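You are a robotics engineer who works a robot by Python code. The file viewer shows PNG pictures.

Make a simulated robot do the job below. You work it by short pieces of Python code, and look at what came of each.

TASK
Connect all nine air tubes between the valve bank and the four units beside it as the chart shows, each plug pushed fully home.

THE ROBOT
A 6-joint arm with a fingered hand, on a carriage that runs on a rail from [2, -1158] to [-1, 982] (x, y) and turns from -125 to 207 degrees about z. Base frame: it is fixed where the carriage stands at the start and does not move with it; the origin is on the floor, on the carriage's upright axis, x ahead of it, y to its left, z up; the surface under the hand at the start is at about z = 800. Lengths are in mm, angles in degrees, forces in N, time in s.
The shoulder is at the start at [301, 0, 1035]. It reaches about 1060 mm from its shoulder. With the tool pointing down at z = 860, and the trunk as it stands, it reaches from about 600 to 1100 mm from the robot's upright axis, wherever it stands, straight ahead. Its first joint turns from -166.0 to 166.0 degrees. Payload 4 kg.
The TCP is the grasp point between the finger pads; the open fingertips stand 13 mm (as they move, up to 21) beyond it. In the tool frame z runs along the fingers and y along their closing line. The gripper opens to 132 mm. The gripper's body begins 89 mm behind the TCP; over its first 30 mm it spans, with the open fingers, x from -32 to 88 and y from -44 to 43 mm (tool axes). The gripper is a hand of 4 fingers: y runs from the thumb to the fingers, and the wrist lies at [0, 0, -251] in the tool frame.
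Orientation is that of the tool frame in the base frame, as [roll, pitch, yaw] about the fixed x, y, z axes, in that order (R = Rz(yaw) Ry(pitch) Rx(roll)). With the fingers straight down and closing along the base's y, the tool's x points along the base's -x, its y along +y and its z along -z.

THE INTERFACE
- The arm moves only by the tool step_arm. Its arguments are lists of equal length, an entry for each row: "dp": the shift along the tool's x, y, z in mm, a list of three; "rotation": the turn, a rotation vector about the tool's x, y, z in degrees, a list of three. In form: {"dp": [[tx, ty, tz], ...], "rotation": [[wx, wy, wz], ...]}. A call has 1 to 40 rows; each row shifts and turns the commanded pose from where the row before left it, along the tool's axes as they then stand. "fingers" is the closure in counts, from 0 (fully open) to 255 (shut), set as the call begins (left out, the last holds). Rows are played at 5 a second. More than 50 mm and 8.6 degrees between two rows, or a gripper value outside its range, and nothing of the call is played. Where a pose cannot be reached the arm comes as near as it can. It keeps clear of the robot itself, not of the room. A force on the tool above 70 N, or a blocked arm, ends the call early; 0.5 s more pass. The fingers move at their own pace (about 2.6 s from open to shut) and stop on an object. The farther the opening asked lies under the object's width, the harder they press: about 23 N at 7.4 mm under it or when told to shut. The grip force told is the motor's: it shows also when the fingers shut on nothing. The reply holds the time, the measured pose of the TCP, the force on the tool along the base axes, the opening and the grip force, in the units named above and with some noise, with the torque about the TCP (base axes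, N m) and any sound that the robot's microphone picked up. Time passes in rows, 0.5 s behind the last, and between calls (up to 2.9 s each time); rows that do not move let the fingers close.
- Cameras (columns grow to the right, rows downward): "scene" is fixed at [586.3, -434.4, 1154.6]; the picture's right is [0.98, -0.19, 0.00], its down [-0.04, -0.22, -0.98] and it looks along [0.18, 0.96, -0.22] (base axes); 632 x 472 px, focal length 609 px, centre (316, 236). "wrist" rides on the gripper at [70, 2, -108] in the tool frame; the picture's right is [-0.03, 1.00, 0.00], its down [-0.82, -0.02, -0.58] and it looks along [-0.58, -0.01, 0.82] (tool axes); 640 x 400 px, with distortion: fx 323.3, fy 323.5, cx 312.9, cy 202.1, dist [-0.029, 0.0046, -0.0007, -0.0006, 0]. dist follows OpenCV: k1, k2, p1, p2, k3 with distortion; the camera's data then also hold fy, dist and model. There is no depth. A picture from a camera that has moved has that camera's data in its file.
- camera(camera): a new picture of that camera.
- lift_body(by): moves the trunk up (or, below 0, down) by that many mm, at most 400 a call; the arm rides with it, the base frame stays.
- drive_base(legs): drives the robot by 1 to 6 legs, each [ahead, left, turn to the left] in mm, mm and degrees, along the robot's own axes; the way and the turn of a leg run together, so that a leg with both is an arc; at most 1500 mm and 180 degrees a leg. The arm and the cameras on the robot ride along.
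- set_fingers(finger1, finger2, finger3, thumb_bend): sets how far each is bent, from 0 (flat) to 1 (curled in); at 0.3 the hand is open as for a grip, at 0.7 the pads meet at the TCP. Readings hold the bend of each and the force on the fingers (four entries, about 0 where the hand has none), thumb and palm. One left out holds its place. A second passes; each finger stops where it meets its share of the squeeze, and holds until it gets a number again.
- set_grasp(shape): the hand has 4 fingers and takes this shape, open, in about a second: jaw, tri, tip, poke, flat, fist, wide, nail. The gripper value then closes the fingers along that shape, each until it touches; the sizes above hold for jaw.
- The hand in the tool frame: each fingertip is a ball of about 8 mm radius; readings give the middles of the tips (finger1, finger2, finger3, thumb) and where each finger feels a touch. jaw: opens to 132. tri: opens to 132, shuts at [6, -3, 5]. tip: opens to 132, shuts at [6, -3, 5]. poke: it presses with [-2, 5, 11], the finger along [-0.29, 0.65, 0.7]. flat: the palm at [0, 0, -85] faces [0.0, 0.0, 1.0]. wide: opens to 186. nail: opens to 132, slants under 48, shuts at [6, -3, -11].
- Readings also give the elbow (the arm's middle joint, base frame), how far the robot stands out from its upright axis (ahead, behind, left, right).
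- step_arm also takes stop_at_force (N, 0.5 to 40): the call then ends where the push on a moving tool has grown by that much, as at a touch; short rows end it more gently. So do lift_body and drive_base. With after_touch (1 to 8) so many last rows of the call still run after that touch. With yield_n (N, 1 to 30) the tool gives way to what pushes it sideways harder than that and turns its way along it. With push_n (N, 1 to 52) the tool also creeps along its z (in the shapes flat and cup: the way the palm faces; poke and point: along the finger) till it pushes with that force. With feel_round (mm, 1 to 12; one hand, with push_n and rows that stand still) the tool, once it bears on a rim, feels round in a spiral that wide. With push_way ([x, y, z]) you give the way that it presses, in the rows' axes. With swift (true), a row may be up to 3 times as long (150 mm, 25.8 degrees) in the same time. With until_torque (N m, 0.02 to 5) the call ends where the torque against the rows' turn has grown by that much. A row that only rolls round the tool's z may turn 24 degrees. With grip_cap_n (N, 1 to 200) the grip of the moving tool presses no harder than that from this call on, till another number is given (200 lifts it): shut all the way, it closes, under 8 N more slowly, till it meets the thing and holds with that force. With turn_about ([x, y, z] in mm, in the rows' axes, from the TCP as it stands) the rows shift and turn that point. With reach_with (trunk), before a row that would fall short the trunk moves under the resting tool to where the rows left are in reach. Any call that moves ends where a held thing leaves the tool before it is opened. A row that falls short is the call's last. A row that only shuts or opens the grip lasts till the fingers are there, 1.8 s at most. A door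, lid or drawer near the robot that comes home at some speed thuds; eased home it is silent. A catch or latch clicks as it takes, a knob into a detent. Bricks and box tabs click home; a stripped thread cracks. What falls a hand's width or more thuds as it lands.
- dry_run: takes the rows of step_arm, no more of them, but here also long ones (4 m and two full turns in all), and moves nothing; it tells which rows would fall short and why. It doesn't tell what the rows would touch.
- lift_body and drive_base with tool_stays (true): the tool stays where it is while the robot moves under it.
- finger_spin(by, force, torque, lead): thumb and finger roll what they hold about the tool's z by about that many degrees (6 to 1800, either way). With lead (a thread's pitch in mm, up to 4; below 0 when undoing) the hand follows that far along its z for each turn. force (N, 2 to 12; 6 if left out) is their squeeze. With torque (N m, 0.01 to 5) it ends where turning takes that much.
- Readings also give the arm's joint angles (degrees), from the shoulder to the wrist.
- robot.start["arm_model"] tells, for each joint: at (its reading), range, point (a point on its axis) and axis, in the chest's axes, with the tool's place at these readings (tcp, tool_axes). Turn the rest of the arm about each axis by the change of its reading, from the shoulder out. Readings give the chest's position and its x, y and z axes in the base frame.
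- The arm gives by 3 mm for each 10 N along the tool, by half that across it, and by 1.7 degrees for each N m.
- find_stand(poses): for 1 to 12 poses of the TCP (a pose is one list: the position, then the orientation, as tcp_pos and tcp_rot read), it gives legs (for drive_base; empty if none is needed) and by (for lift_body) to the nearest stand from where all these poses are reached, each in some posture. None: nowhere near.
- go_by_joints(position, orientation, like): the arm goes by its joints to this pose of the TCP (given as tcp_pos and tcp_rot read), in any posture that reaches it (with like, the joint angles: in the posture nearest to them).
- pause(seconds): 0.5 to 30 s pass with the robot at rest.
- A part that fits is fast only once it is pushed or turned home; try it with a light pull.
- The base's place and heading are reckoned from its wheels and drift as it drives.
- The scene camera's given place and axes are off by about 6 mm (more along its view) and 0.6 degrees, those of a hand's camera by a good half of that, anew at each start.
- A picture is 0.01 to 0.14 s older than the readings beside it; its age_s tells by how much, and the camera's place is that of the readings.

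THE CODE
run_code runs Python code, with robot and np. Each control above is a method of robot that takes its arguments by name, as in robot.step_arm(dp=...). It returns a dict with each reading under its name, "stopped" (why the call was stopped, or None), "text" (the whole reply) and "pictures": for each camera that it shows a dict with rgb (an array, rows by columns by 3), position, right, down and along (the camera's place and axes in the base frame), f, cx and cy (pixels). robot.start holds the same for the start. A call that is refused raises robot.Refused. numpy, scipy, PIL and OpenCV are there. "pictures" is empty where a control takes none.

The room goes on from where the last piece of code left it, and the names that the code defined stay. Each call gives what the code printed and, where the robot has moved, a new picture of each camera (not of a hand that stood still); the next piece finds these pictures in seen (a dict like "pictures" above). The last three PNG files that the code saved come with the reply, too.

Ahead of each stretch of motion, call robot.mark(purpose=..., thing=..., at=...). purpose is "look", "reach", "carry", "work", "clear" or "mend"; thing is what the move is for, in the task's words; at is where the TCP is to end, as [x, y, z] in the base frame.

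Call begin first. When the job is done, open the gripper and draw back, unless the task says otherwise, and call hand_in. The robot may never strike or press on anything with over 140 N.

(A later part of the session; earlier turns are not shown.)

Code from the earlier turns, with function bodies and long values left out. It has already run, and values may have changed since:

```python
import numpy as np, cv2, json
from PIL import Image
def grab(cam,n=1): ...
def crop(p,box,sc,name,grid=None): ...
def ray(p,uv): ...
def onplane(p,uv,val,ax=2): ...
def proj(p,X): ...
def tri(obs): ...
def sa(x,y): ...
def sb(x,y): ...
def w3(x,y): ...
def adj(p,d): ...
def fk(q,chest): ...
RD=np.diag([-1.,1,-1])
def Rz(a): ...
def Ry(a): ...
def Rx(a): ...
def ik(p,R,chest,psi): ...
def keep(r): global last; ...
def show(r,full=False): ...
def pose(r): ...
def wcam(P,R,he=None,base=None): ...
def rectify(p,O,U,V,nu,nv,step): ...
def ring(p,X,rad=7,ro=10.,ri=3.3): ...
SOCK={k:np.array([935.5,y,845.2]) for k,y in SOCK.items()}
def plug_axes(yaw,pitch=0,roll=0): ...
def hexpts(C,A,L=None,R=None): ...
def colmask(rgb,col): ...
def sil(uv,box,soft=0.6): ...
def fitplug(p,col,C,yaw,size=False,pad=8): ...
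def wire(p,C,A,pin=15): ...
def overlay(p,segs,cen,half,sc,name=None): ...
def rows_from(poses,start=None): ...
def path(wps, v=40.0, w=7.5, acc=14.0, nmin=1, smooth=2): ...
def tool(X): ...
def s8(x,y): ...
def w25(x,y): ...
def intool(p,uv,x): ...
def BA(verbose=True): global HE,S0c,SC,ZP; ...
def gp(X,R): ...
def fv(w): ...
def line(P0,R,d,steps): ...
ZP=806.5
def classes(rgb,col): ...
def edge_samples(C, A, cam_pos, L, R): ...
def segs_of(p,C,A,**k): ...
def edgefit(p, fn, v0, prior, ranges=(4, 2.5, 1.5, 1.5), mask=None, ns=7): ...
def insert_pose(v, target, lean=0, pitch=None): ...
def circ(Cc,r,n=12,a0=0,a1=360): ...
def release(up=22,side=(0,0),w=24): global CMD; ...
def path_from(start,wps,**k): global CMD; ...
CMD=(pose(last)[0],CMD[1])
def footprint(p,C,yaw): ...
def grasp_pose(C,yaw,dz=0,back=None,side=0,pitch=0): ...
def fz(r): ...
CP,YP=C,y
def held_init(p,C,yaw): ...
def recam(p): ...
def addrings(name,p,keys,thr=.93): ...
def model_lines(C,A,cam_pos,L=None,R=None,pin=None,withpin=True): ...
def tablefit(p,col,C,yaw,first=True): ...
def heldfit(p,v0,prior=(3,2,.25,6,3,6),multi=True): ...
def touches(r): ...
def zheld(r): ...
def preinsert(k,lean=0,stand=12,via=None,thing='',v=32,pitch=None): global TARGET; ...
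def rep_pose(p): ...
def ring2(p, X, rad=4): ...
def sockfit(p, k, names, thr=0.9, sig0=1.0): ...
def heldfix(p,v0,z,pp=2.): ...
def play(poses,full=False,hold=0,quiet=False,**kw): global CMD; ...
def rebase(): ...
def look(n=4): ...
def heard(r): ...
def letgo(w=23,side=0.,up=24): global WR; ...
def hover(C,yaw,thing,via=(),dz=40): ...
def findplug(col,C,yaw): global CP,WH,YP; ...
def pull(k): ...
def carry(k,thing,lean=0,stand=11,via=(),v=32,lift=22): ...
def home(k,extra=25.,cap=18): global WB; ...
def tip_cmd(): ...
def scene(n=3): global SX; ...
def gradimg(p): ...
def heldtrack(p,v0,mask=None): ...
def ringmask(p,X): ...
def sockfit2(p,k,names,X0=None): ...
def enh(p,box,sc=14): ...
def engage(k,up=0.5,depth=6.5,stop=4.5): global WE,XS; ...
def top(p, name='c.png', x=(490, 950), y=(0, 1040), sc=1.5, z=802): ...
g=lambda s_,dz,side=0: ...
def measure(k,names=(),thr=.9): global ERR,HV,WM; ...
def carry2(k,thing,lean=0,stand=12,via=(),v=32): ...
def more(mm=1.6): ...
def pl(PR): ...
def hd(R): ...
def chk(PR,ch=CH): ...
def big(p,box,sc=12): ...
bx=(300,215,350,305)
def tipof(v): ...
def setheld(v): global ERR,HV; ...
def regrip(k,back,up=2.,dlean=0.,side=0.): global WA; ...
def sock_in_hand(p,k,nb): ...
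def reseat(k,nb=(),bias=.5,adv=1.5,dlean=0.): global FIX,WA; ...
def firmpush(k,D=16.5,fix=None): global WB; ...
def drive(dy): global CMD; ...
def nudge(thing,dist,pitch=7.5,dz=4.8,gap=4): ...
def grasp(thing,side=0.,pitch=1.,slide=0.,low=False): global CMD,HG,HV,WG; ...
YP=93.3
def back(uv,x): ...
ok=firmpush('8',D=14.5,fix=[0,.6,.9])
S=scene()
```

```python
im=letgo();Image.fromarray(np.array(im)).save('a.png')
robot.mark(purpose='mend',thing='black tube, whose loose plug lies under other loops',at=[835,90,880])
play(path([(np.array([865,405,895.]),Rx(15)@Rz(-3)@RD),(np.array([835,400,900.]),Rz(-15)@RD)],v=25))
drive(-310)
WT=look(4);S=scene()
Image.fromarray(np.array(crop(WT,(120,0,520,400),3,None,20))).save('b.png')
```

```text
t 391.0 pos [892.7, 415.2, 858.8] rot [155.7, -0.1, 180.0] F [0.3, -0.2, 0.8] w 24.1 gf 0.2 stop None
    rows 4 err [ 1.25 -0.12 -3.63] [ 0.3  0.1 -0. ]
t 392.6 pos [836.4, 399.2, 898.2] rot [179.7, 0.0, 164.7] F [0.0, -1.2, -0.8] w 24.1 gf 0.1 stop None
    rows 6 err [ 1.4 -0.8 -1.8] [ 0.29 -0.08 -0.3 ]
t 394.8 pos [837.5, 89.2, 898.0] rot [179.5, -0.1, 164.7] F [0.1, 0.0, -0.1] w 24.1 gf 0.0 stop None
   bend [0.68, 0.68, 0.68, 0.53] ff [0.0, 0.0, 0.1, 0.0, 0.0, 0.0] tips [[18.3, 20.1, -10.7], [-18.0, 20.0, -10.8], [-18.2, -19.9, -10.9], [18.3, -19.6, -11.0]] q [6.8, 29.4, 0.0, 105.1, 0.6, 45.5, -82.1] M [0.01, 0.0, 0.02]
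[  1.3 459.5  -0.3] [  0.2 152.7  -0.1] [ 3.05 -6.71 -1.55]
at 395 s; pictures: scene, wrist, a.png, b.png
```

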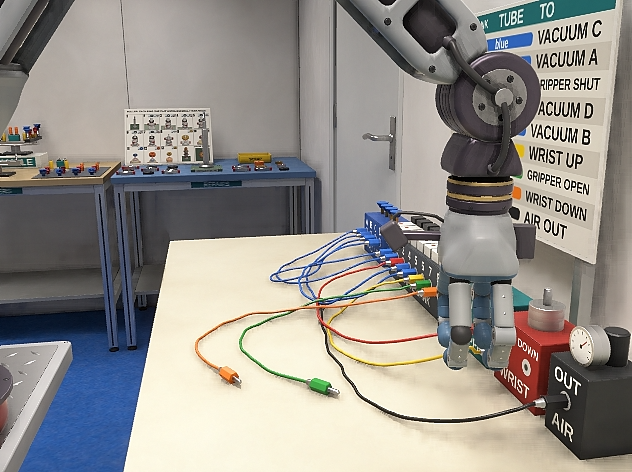

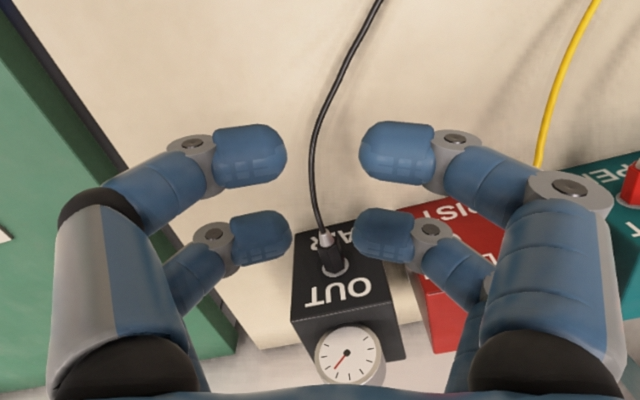

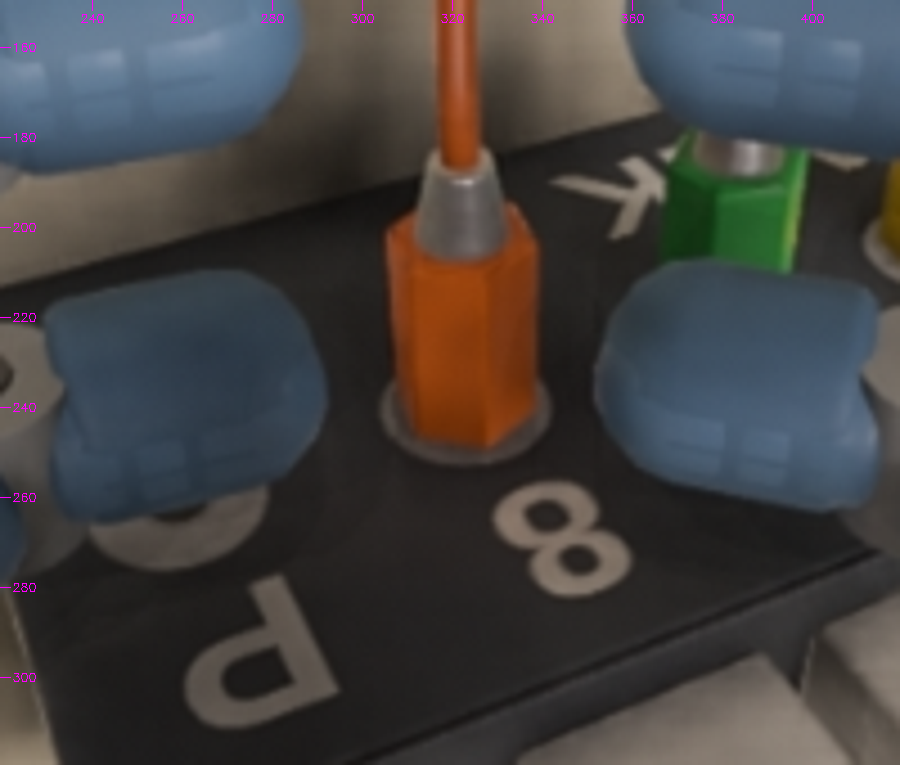

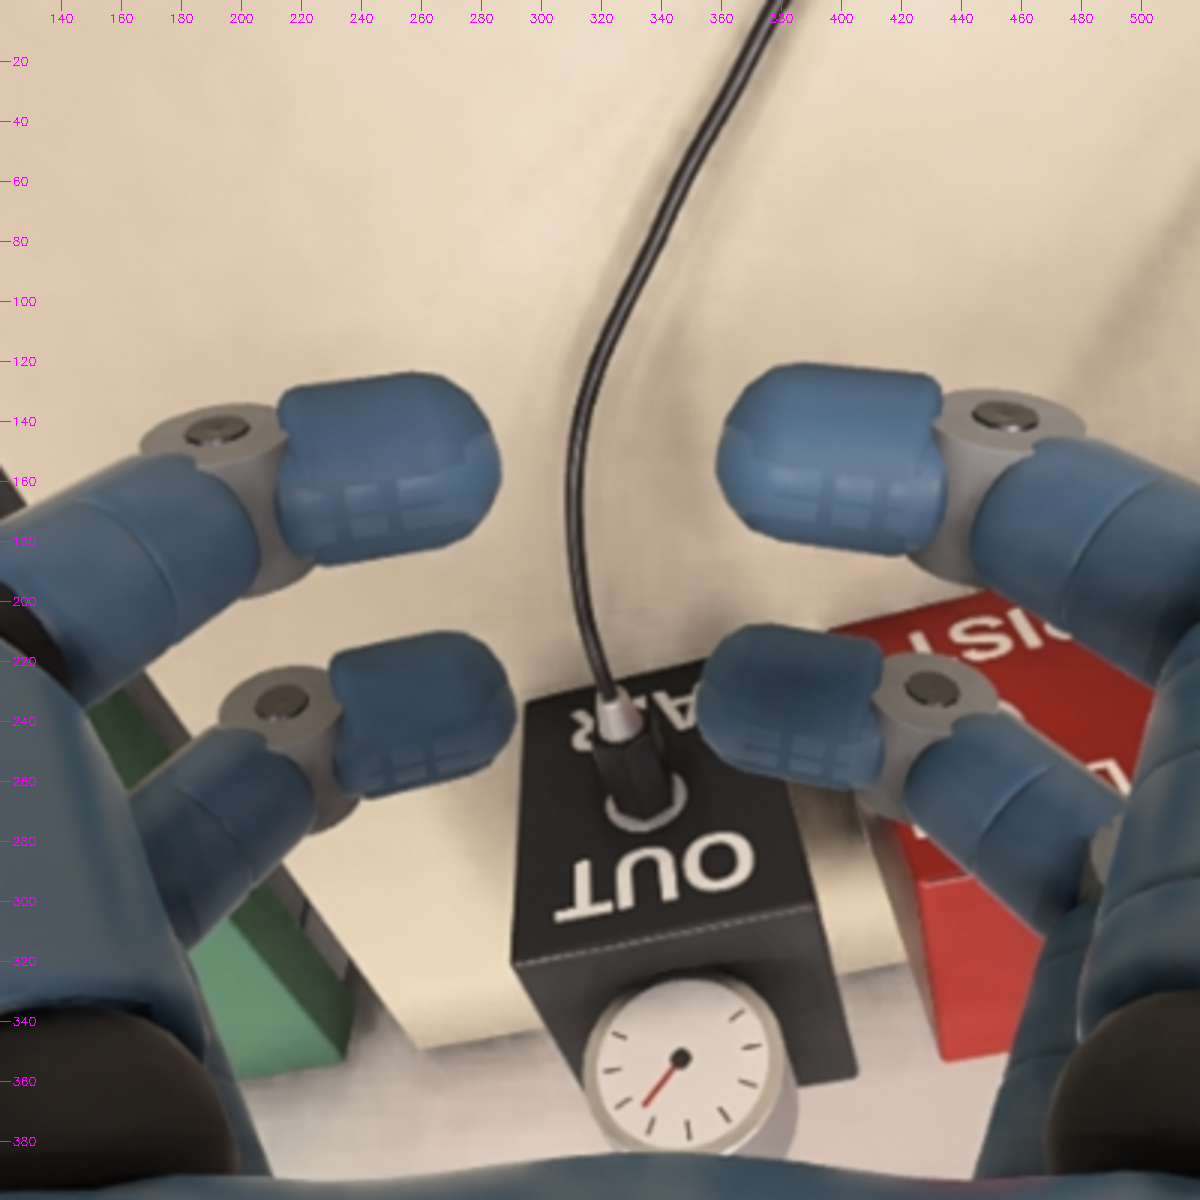

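```python
print(CMD[0],WT['raw'][0],rep_pose(WT)[0])
CMD=(.5*(WT['raw'][0]+rep_pose(WT)[0])+[0,0,.7],Rz(-15.2)@RD)
WT=look(4)
print(proj(WT,SOCK['OUT']))
g=np.array(S['rgb'],float).sum(2)
sc_pts=[]
for u in range(372,530,3):
    col=g[398:430,u];w=np.clip(col.max()*.6-col,0,None)
    if u>505: w[:0]=0
    sc_pts.append((u,398+(w*np.arange(len(col))).sum()/w.sum()))
sc_pts=np.array(sc_pts)
gw=np.array(WT['rgb'],float).sum(2);T3=[]
for v in range(10,225,15):
    c0=int(np.interp(v,[0,60,120,160,200,230],[380,349,319,311,314,323]));row=gw[v,c0-10:c0+11];w=np.clip(row.max()*.7-row,0,None);u=c0-10+(w*np.arange(21)).sum()/w.sum()
    o,d=ray(WT,np.array([u,v]));ts=np.linspace(100,260,641);X=o+d/np.linalg.norm(d)*ts[:,None];uv=proj(S,X)
    e=np.abs(uv[:,1]-np.interp(uv[:,0],sc_pts[:,0],sc_pts[:,1]));i=e.argmin();T3.append(X[i]);print(v,round(u,1),X[i].round(1),round(e[i],2))
T3=np.array(T3)
```

```text
[835.67  93.23 898.93] [837.5  89.2 898. ] [836.46  90.1  896.78]
[333.52 261.93]
10 373.4 [793.7 134.7 805.8] 0.01
25 365.7 [799.4 129.  807.6] 0.02
40 357.6 [805.1 123.  809.5] 0.07
55 349.3 [810.8 116.6 811.9] 0.09
70 342.0 [816.9 110.7 814.3] 0.09
85 335.3 [823.2 104.9 816.7] 0.1
100 327.9 [829.3  98.7 820. ] 0.07
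115 321.1 [835.5  92.7 823.5] 0.08
130 315.9 [842.1  87.5 826.7] 0.08
145 312.4 [849.4  83.1 829.8] 0.03
160 311.3 [857.3  79.9 832.6] 0.11
175 311.5 [865.6  77.5 835.7] 0.03
190 312.5 [874.2  75.5 839. ] 0.03
205 314.7 [882.4  74.4 843.5] 0.21
220 319.0 [892.8  74.1 845.8] 0.05
at 395 s; pictures: none, as the robot has not moved
```

```python
Rc_=Rz(-21)@RD;Pc_=np.array([857,82.5,801.])
robot.mark(purpose='mend',thing='black tube, whose loose plug lies under other loops',at=Pc_.tolist())
r=play(path([(Pc_+[0,0,48],Rc_),(Pc_,Rc_)],v=24,acc=10,smooth=1))
W=look(2);a1=W['rgb']
r=play([CMD],True,fingers=fv(1),grip_cap_n=5,hold=1)
W=look(2);Image.fromarray(np.vstack([a1,W['rgb']])).save('a.png')
S=scene();crop(S,(400,340,580,460),6,'b.png',20)
```

```text
t 396.6 pos [856.1, 81.1, 802.8] rot [179.8, -0.4, 159.1] F [-0.8, 0.3, -0.4] w 24.1 gf 0.1 stop None
    rows 7 err [-0.9 -1.4  1.8] [0.33 0.3  0.1 ]
t 398.3 pos [856.4, 81.1, 802.7] rot [179.7, -0.4, 159.0] F [-0.5, -0.2, 0.2] w 0.1 gf 5.1 stop None
    ['mean force: [-0.28, -0.08, 0.12]']
   bend [0.76, 0.76, 0.75, 0.86] ff [0.1, 0.1, 0.1, 0.0, 0.0, 0.1] tips [[18.0, 4.7, -10.9], [-18.1, 4.6, -10.7], [-18.1, -5.7, -10.4], [18.0, -5.7, -11.1]] q [7.3, 40.4, 0.0, 103.2, 0.7, 36.6, -77.1] M [-0.02, 0.01, 0.01]
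    rows 2 err [-0.38 -1.05  1.25] [ 0.42  0.27 -0.  ]
at 398 s; pictures: scene, wrist, a.png, b.png
```

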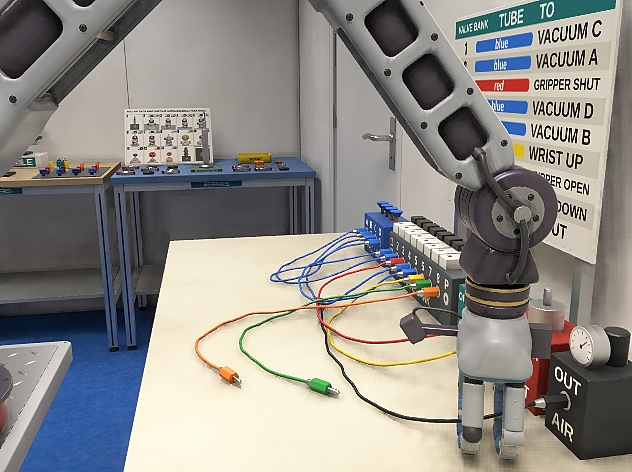

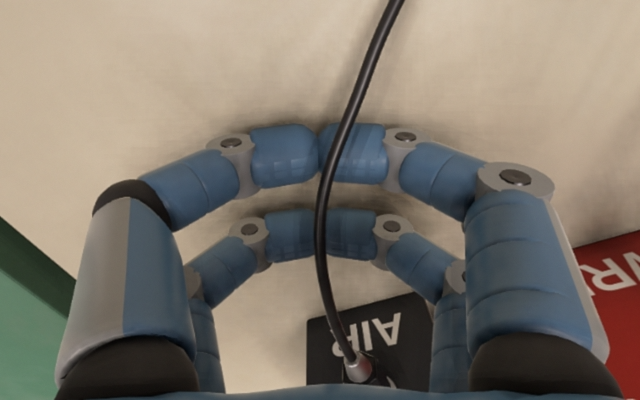

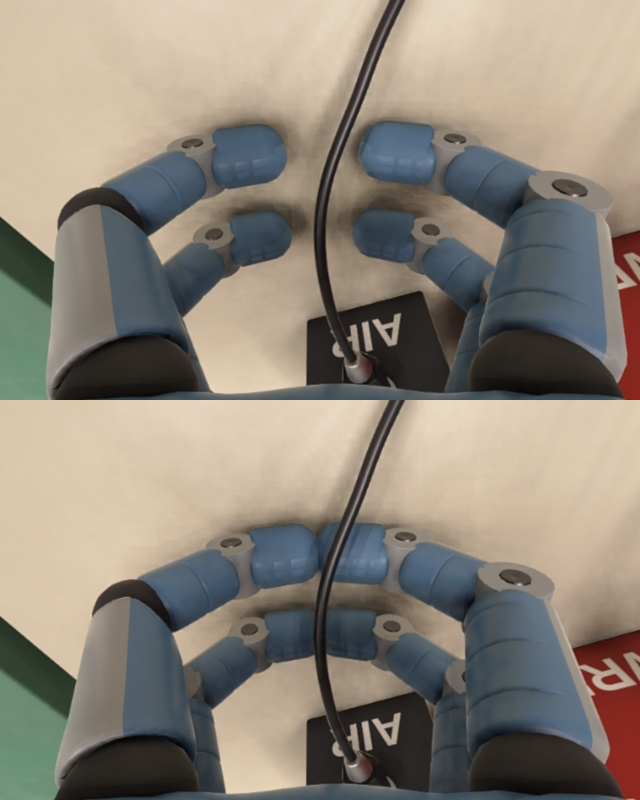

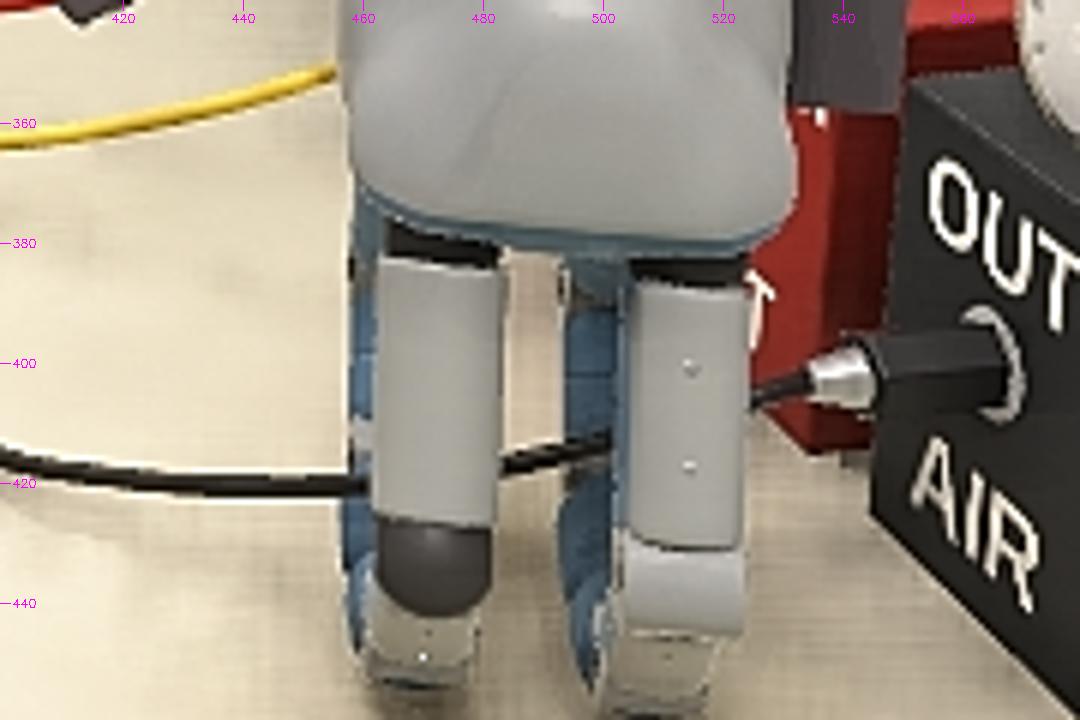

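```python
robot.mark(purpose='mend',thing='black tube, drawing its loose plug into the open',at=[740,42,900])
r=play(path([(np.array([805,92,820.]),Rz(-35)@RD),(np.array([770,66,858.]),Rz(-45)@RD),(np.array([740,42,900.]),Rz(-50)@RD)],v=5,acc=5),True,stop_at_force=7)
S=scene();crop(S,(250,250,530,450),5,'b.png',20)
```

```text
t 405.9 pos [739.1, 41.1, 898.5] rot [-179.9, -0.5, 130.2] F [1.9, 0.7, -1.3] w 0.1 gf 5.1 stop None
   bend [0.76, 0.75, 0.75, 0.86] ff [0.0, 0.0, 0.0, 0.0, 0.0, 0.0] tips [[18.0, 4.7, -10.9], [-18.1, 5.7, -10.1], [-18.2, -6.2, -11.4], [18.0, -5.7, -11.1]] q [14.1, 20.7, 0.0, 120.4, 0.3, 39.3, -54.7] M [-0.03, 0.08, 0.01]
    rows 35 err [-0.9 -0.9 -1.5] [0.32 0.4  0.2 ]
at 406 s; pictures: scene, wrist, b.png
```

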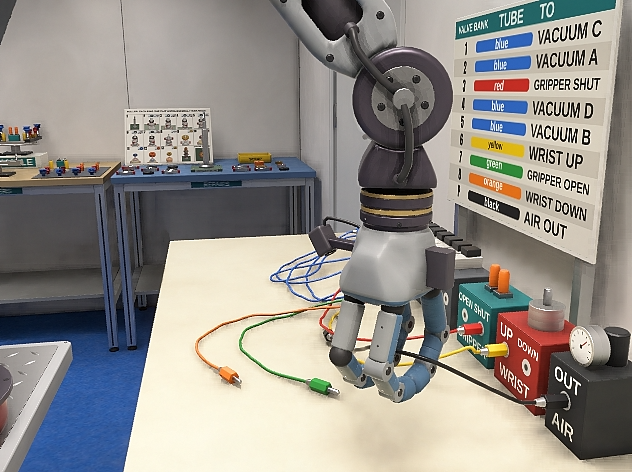

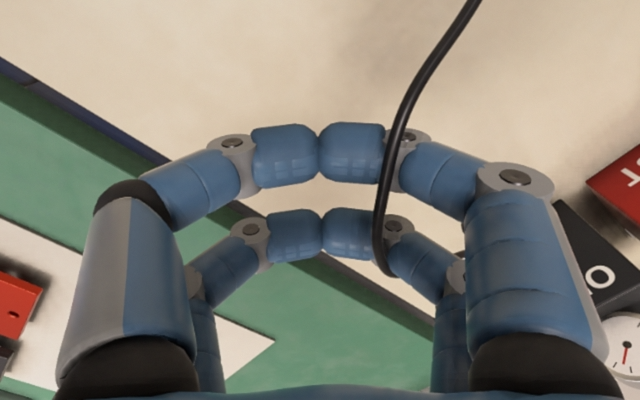

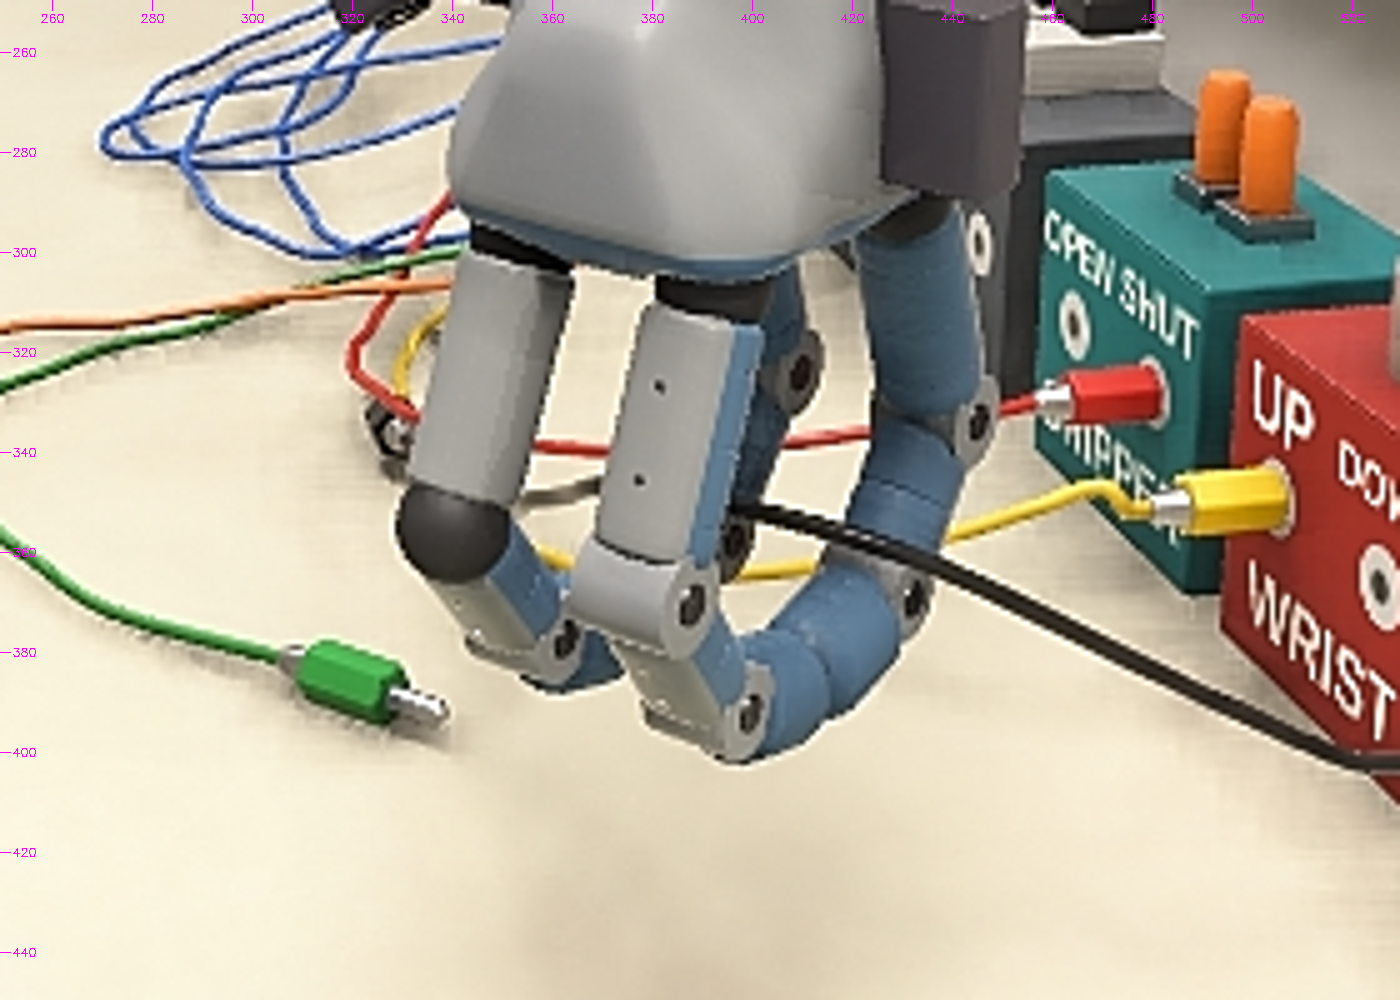

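```python
robot.mark(purpose='mend',thing='black tube, drawing its loose plug into the open',at=[685,8,965])
r=play(path([(np.array([685,8,965.]),Rz(-55)@RD)],v=5,acc=5),True,stop_at_force=6)
S=scene();crop(S,(220,230,530,450),4.5,'b.png',20)
```

```text
t 410.2 pos [685.1, 7.5, 963.8] rot [179.8, -0.4, 125.2] F [1.9, 1.0, -2.5] w 0.1 gf 5.4 stop None
   bend [0.76, 0.75, 0.76, 0.86] ff [0.1, 0.0, 0.1, 0.1, 0.0, 0.1] tips [[18.0, 4.7, -10.9], [-18.2, 7.3, -10.1], [-18.2, -5.3, -10.9], [18.0, -5.7, -11.1]] q [20.8, 9.8, 0.0, 124.0, 0.5, 46.4, -56.5] M [0.0, 0.1, 0.09]
    rows 19 err [ 0.1 -0.5 -1.2] [0.44 0.07 0.2 ]
at 410 s; pictures: scene, wrist, b.png
```

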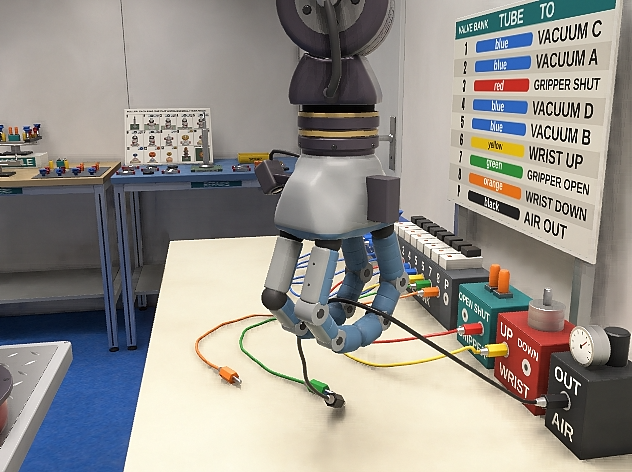

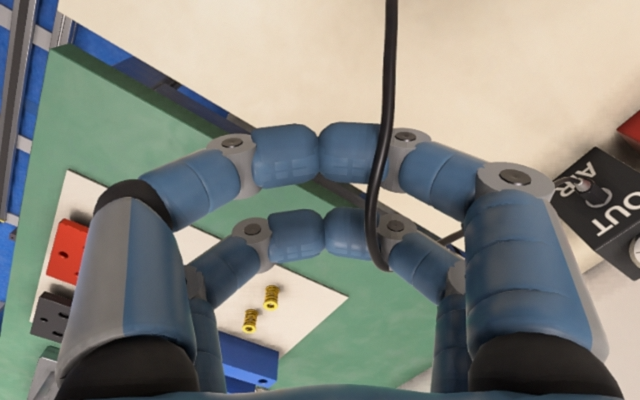

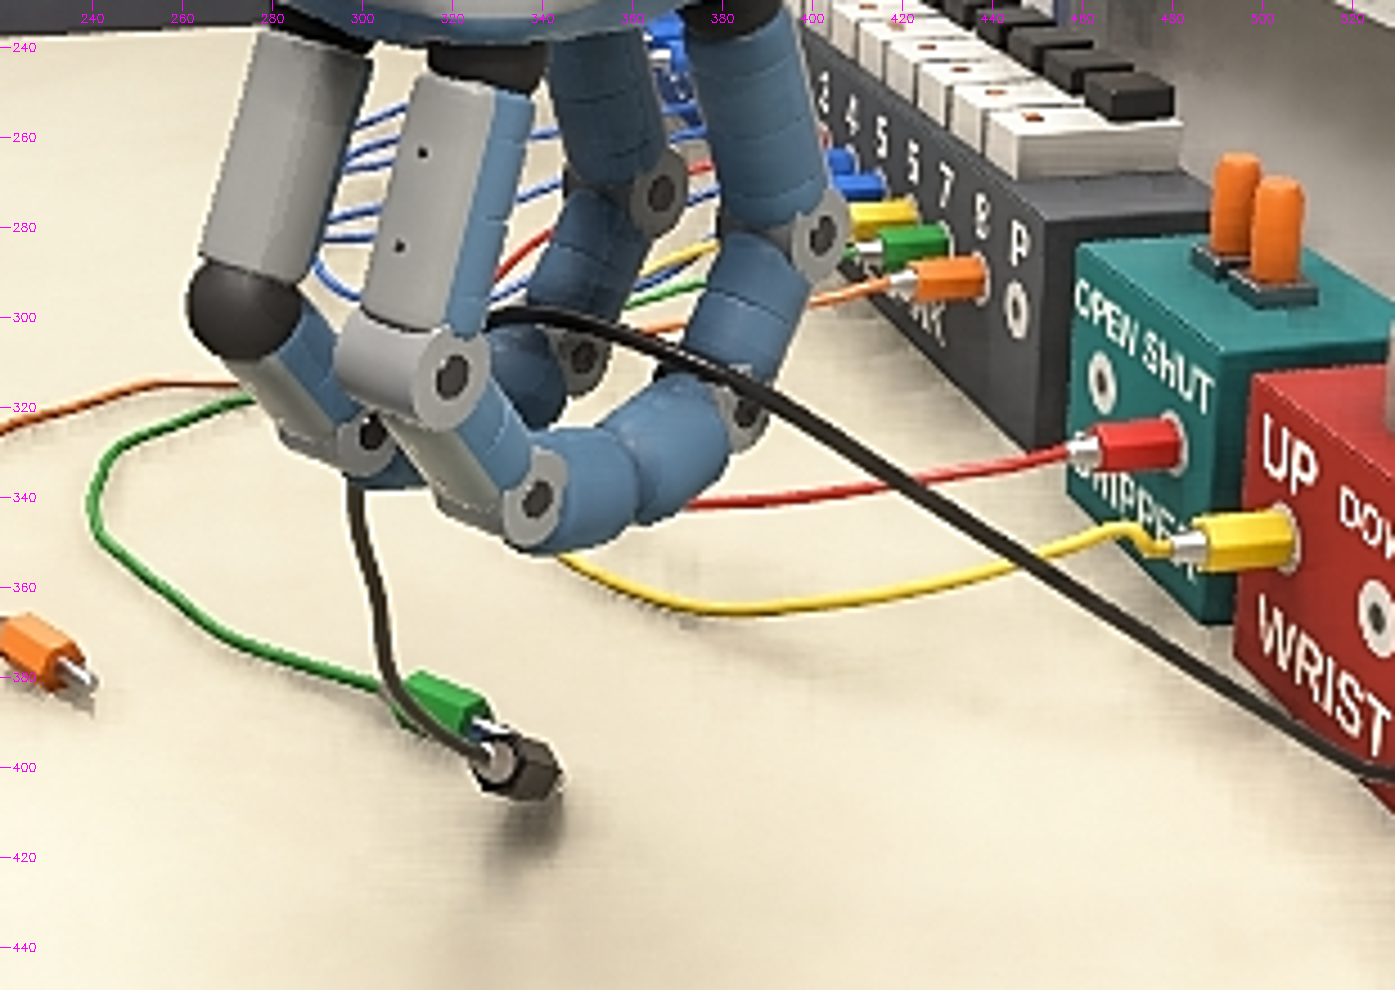

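```python
Rk=Rz(-55)@RD;ly=(Rk@RD.T)[:,1];Pk=np.array([592,-8,826.])
print(chk((Pk-ly*24,Rk),np.array([298,152,1035.])))
robot.mark(purpose='mend',thing='black tube, laying its loose plug on the open table',at=Pk.tolist())
r=play(path([(np.array([615,-6,915.]),Rk),(Pk,Rk)],v=15,acc=7),True)
S=scene();crop(S,(130,280,450,472),4.5,'b.png',20)
```

```text
([32.0, 19.0, -0.0, 144.0, -0.0, 17.0, -67.0], np.float64(0.0))
t 413.7 pos [590.3, -8.3, 823.0] rot [179.6, -0.3, 125.0] F [1.9, -0.2, -0.4] w 0.1 gf 5.0 stop None
   bend [0.76, 0.75, 0.76, 0.86] ff [0.1, 0.0, 0.0, 0.1, 0.0, 0.0] tips [[18.0, 4.7, -10.9], [-17.9, 5.9, -9.5], [-18.2, -5.3, -10.9], [18.0, -5.7, -11.1]] q [29.0, 19.4, 0.0, 142.8, 1.5, 17.9, -65.6] M [0.0, 0.04, 0.04]
    rows 14 err [-1.7 -0.3 -3. ] [ 0.48 -0.16 -0.  ]
at 414 s; pictures: scene, wrist, b.png
```

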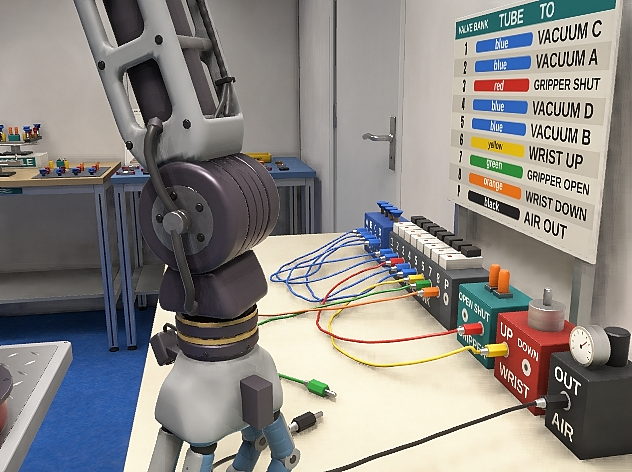

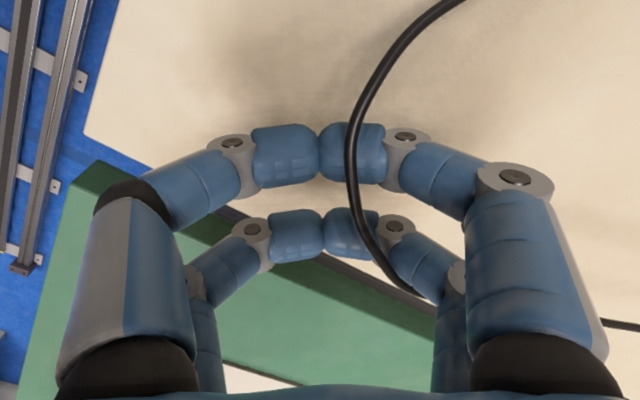

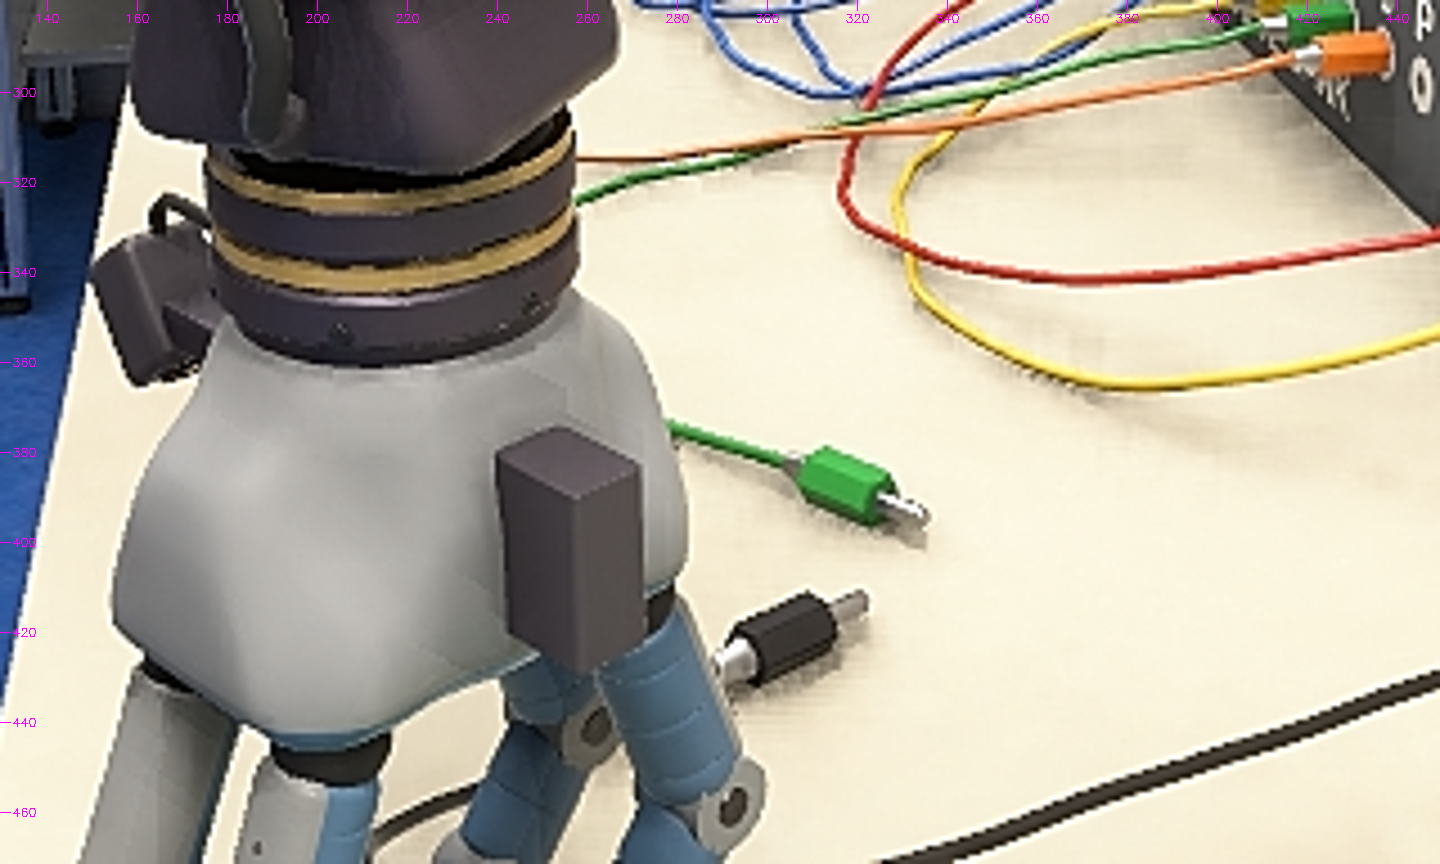

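```python
P0,Rc=CMD
robot.mark(purpose='clear',thing='black tube',at=(P0-ly*16).round().tolist())
r=play([(P0-ly*16*t+[0,0,2*t],Rc) for t in (.15,.35,.55,.75,.9,1)],True,fingers=fv(72))
S=scene();crop(S,(100,330,450,472),4,'b.png',20)
```

```text
t 415.2 pos [577.7, -17.6, 826.2] rot [179.6, -0.3, 125.0] F [-0.7, -0.9, -0.5] w 72.6 gf 0.0 stop None
   bend [0.49, 0.48, 0.48, 0.48] ff [0.0, 0.1, 0.0, 0.0, 0.0, 0.0] tips [[18.1, 44.3, 5.1], [-17.9, 44.4, 4.4], [-17.9, -43.6, 5.2], [17.1, -43.3, 5.0]] q [31.7, 18.7, 0.0, 143.8, 1.7, 17.7, -68.5] M [0.02, -0.01, 0.03]
    rows 6 err [-1.19 -0.42 -1.8 ] [ 0.48 -0.16 -0.  ]
at 415 s; pictures: scene, wrist, b.png
```

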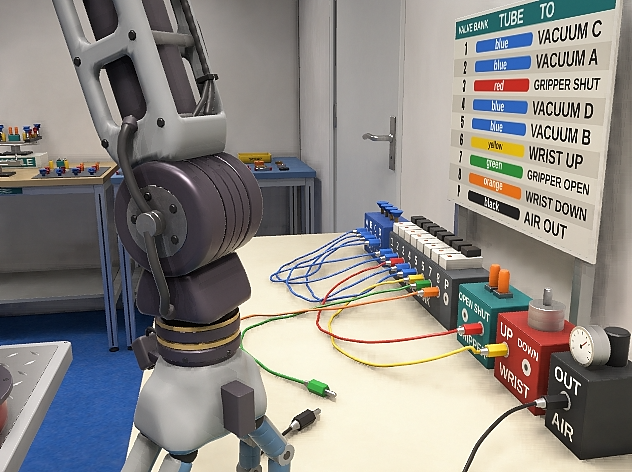

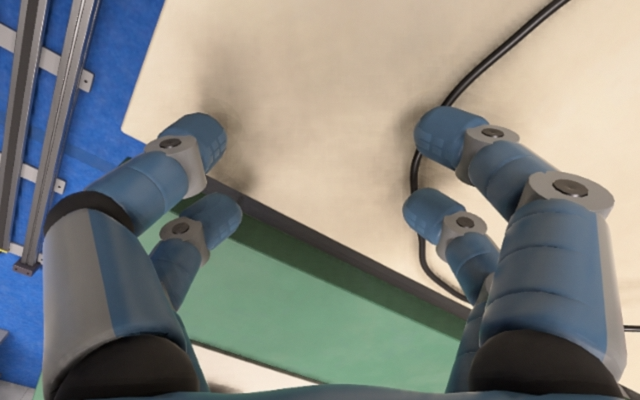

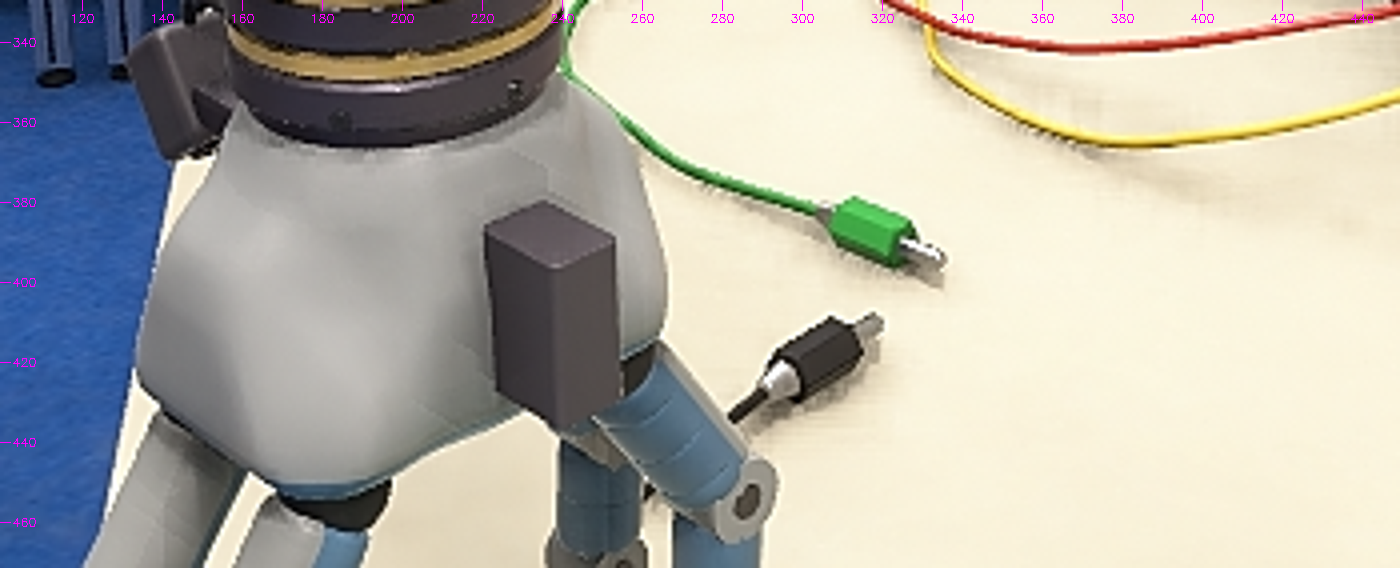

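```python
X0=onplane(S,np.array([304,419]),ZP);C,yw,_=fitplug(S,'black',X0,45,pad=4);print(X0,C,yw,chk(grasp_pose(C,yw),np.array([298,152,1035.])))
hov=grasp_pose(C,yw,dz=40)
robot.mark(purpose='reach',thing='black tube plug for port P',at=hov[0].round().tolist())
P0,Rc=CMD
play(path([(P0+[8,8,32],Rz(-45)@RD),(np.array([640,90,865.]),Rz(10)@RD),hov]),fingers=fv(23))
Image.fromarray(findplug('black',C,yw)).save('b.png');print(CP,YP)
```

```text
[678.48 156.07 806.4 ] [677.94 154.24 806.4 ] 36.600803575107996 ([2.0, 26.0, -0.0, 138.0, -0.0, 16.0, -128.0], np.float64(0.0))
t 418.6 pos [657.8, 140.4, 836.7] rot [179.8, 0.1, -143.6] F [-0.3, -1.0, 0.5] w 23.1 gf 0.0 stop None
    rows 15 err [-1.29  0.35 -0.3 ] [ 0.22  0.04 -0.2 ]
plug [678.43 155.04 806.4 ] 39.5 q 83
[678.43 155.04 806.4 ] 39.50428827823816
at 419 s; pictures: scene, wrist, b.png
```

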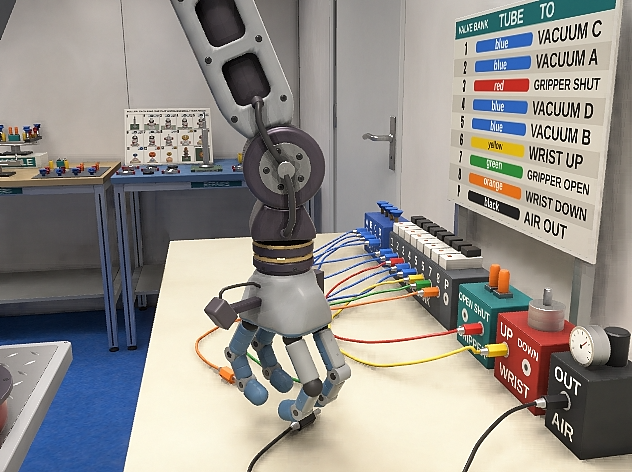

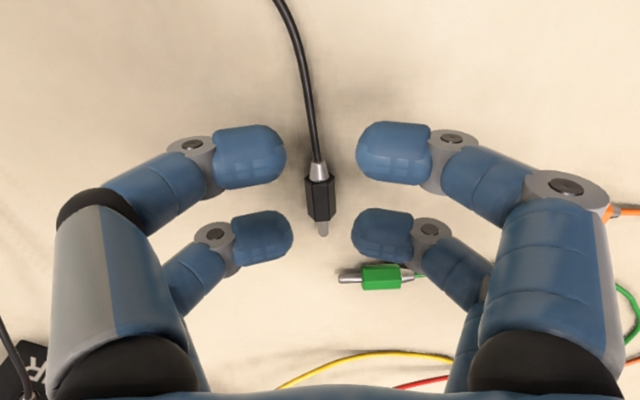

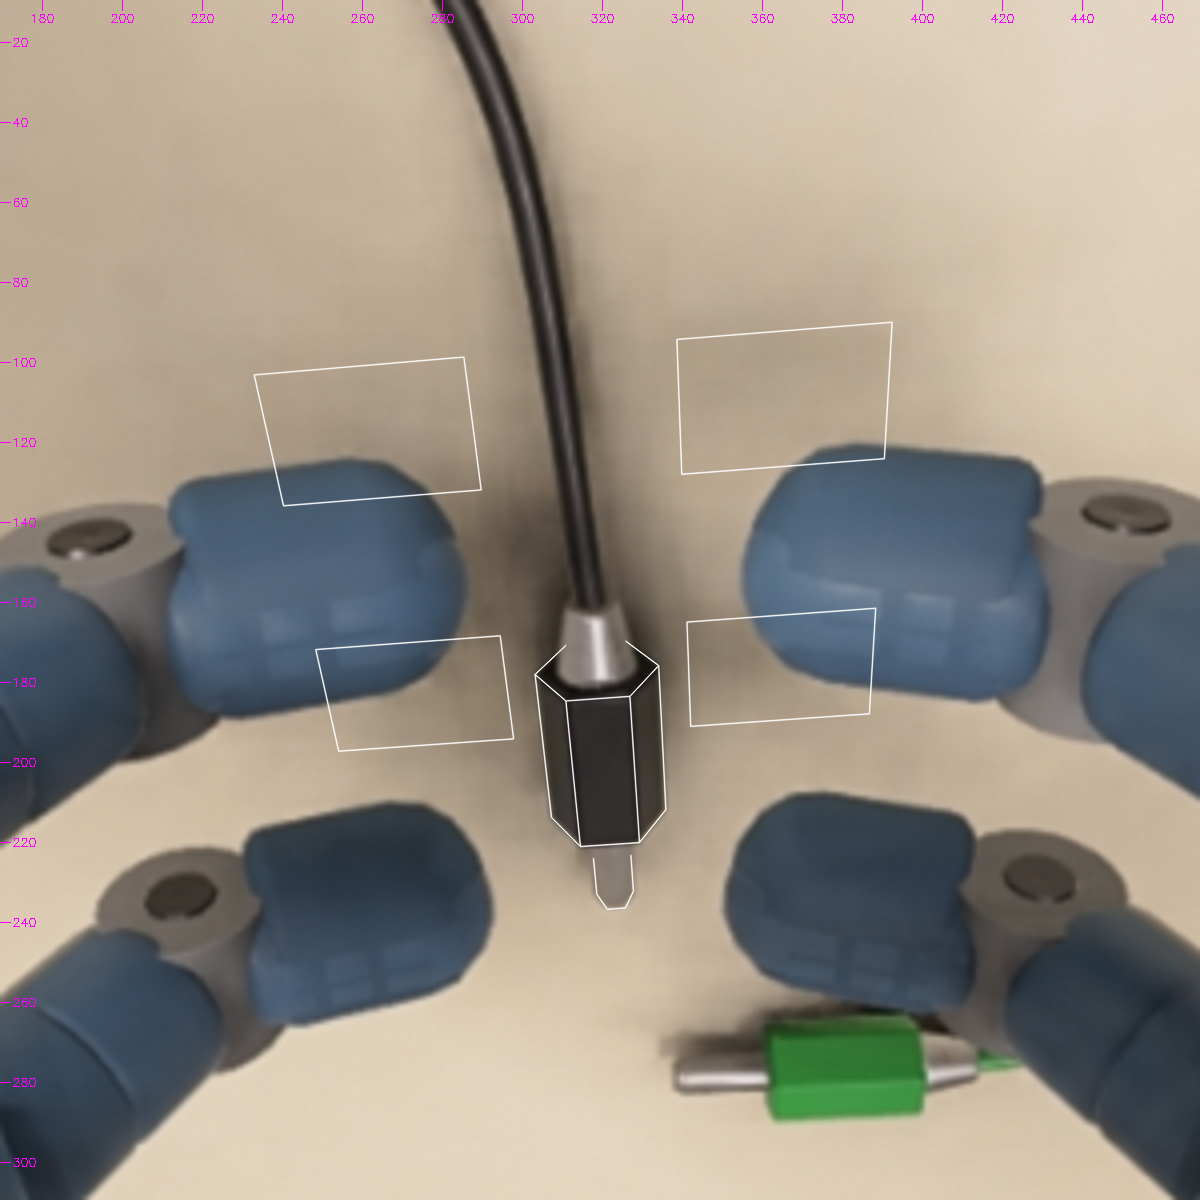

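```python
print(grasp('black tube plug for port P',pitch=1.5))
```

```text
t 420.3 pos [660.5, 139.0, 796.9] rot [179.6, -1.3, -140.4] F [-0.3, -0.4, 1.7] w 22.9 gf 0.0 stop None
    ['mean force: [-0.45, -0.15, 1.83]', 'touch: [-, [-23.1, 15.0, -3.7], [-21.1, -16.1, -3.6], -]']
    rows 8 err [ 0.39 -0.73  0.12] [0.44 0.1  0.09]
t 422.8 pos [659.5, 138.5, 797.2] rot [179.6, -1.4, -140.4] F [0.1, 1.1, 2.9] w 4.6 gf 4.8 stop None
    ['mean force: [0.33, -0.06, 2.52]', 'touch: [[17.2, 6.1, -3.2], [-18.7, 7.1, -10.0], [-18.5, -9.2, -9.9], [18.4, -8.4, -3.1]]']
   bend [0.75, 0.72, 0.72, 0.61] ff [0.4, 3.6, 4.1, 0.0, 1.4, 0.1] tips [[17.4, 6.1, -9.4], [-17.5, 13.6, -11.2], [-18.3, -15.4, -11.1], [18.2, -8.8, -10.2]] q [1.3, 26.0, 0.0, 137.8, -2.1, 17.5, -129.0] M [-0.03, -0.02, -0.01]
    rows 6 err [-0.71 -1.05  0.39] [0.37 0.18 0.09]
held [23.   -0.68 10.15  1.68  1.79  1.32] 82 touch 9.95 -1.0499999999999998
True
at 423 s; pictures: scene, wrist, b.png
```

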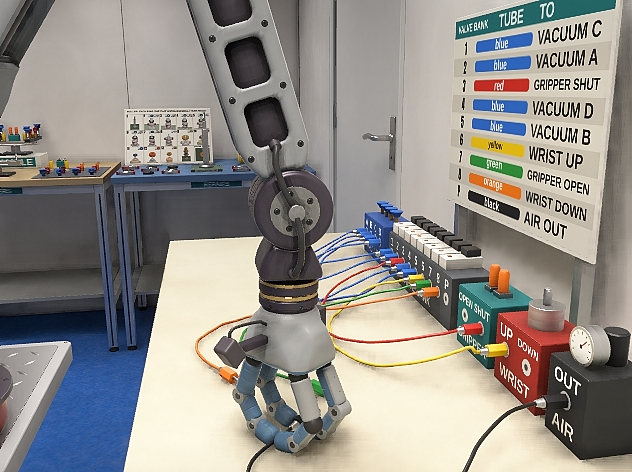

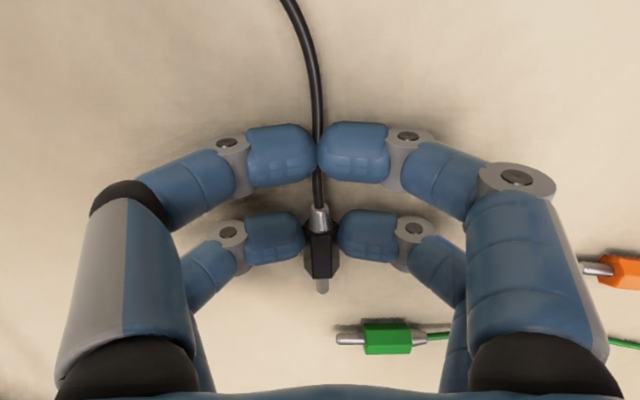

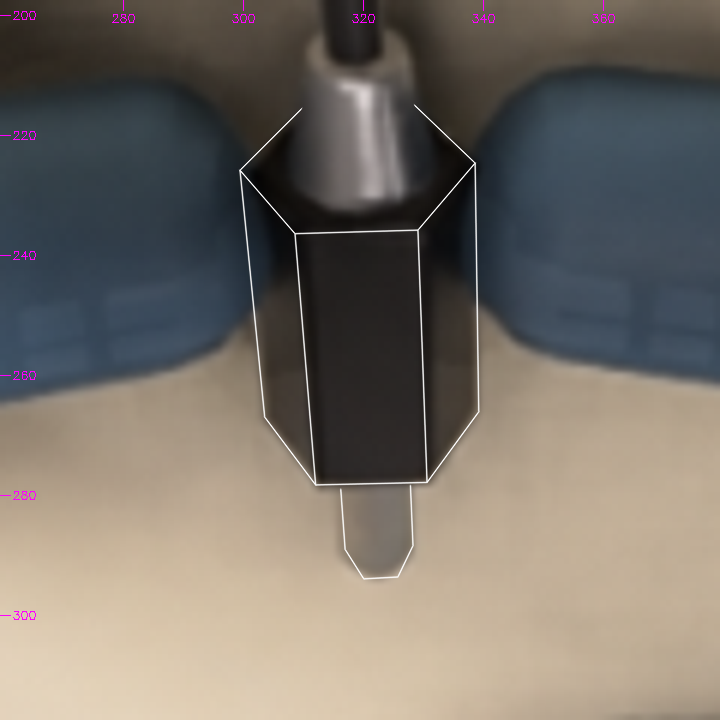

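```python
r=carry('P','black tube plug to port P',lean=24,stand=15,v=33,via=lambda Pt,Rt:[(np.array([755,160,890.]),Rx(5)@Rz(36)@RD),(np.array([815,290,905.]),Rx(17)@Rz(16)@RD),(Pt+[-38,-12,30],Rz(4)@Rt)])
measure('P',[])
Image.fromarray(np.hstack([big(WG,bx),big(WM,bx)])).save('b.png')
```

```text
t 426.6 pos [866.6, 392.1, 838.9] rot [155.5, -2.7, 179.3] F [-0.1, -0.5, -0.7] w 4.3 gf 5.3 stop None
    ['touch: [-, [-18.9, 7.3, -10.5], [-17.9, -9.1, -10.4], -]']
    rows 17 err [ 0.81 -0.3   0.71] [0.55 0.38 0.08]
held [23.01 -0.73  9.79  1.09  1.13  3.1 ] q 73 touch z 10.4 | tip [917.33 387.17 845.27] axis yaw/pitch [-0.2 -1.2] | socket [934.17 386.93 846.09] [('P', 0.95)] d [ 0.75 -0.79  0.73] [ 1.35  0.38 -0.9   0.    9.77]
to go [16.84 -0.24  0.82]
at 427 s; pictures: scene, wrist, a.png, b.png
```

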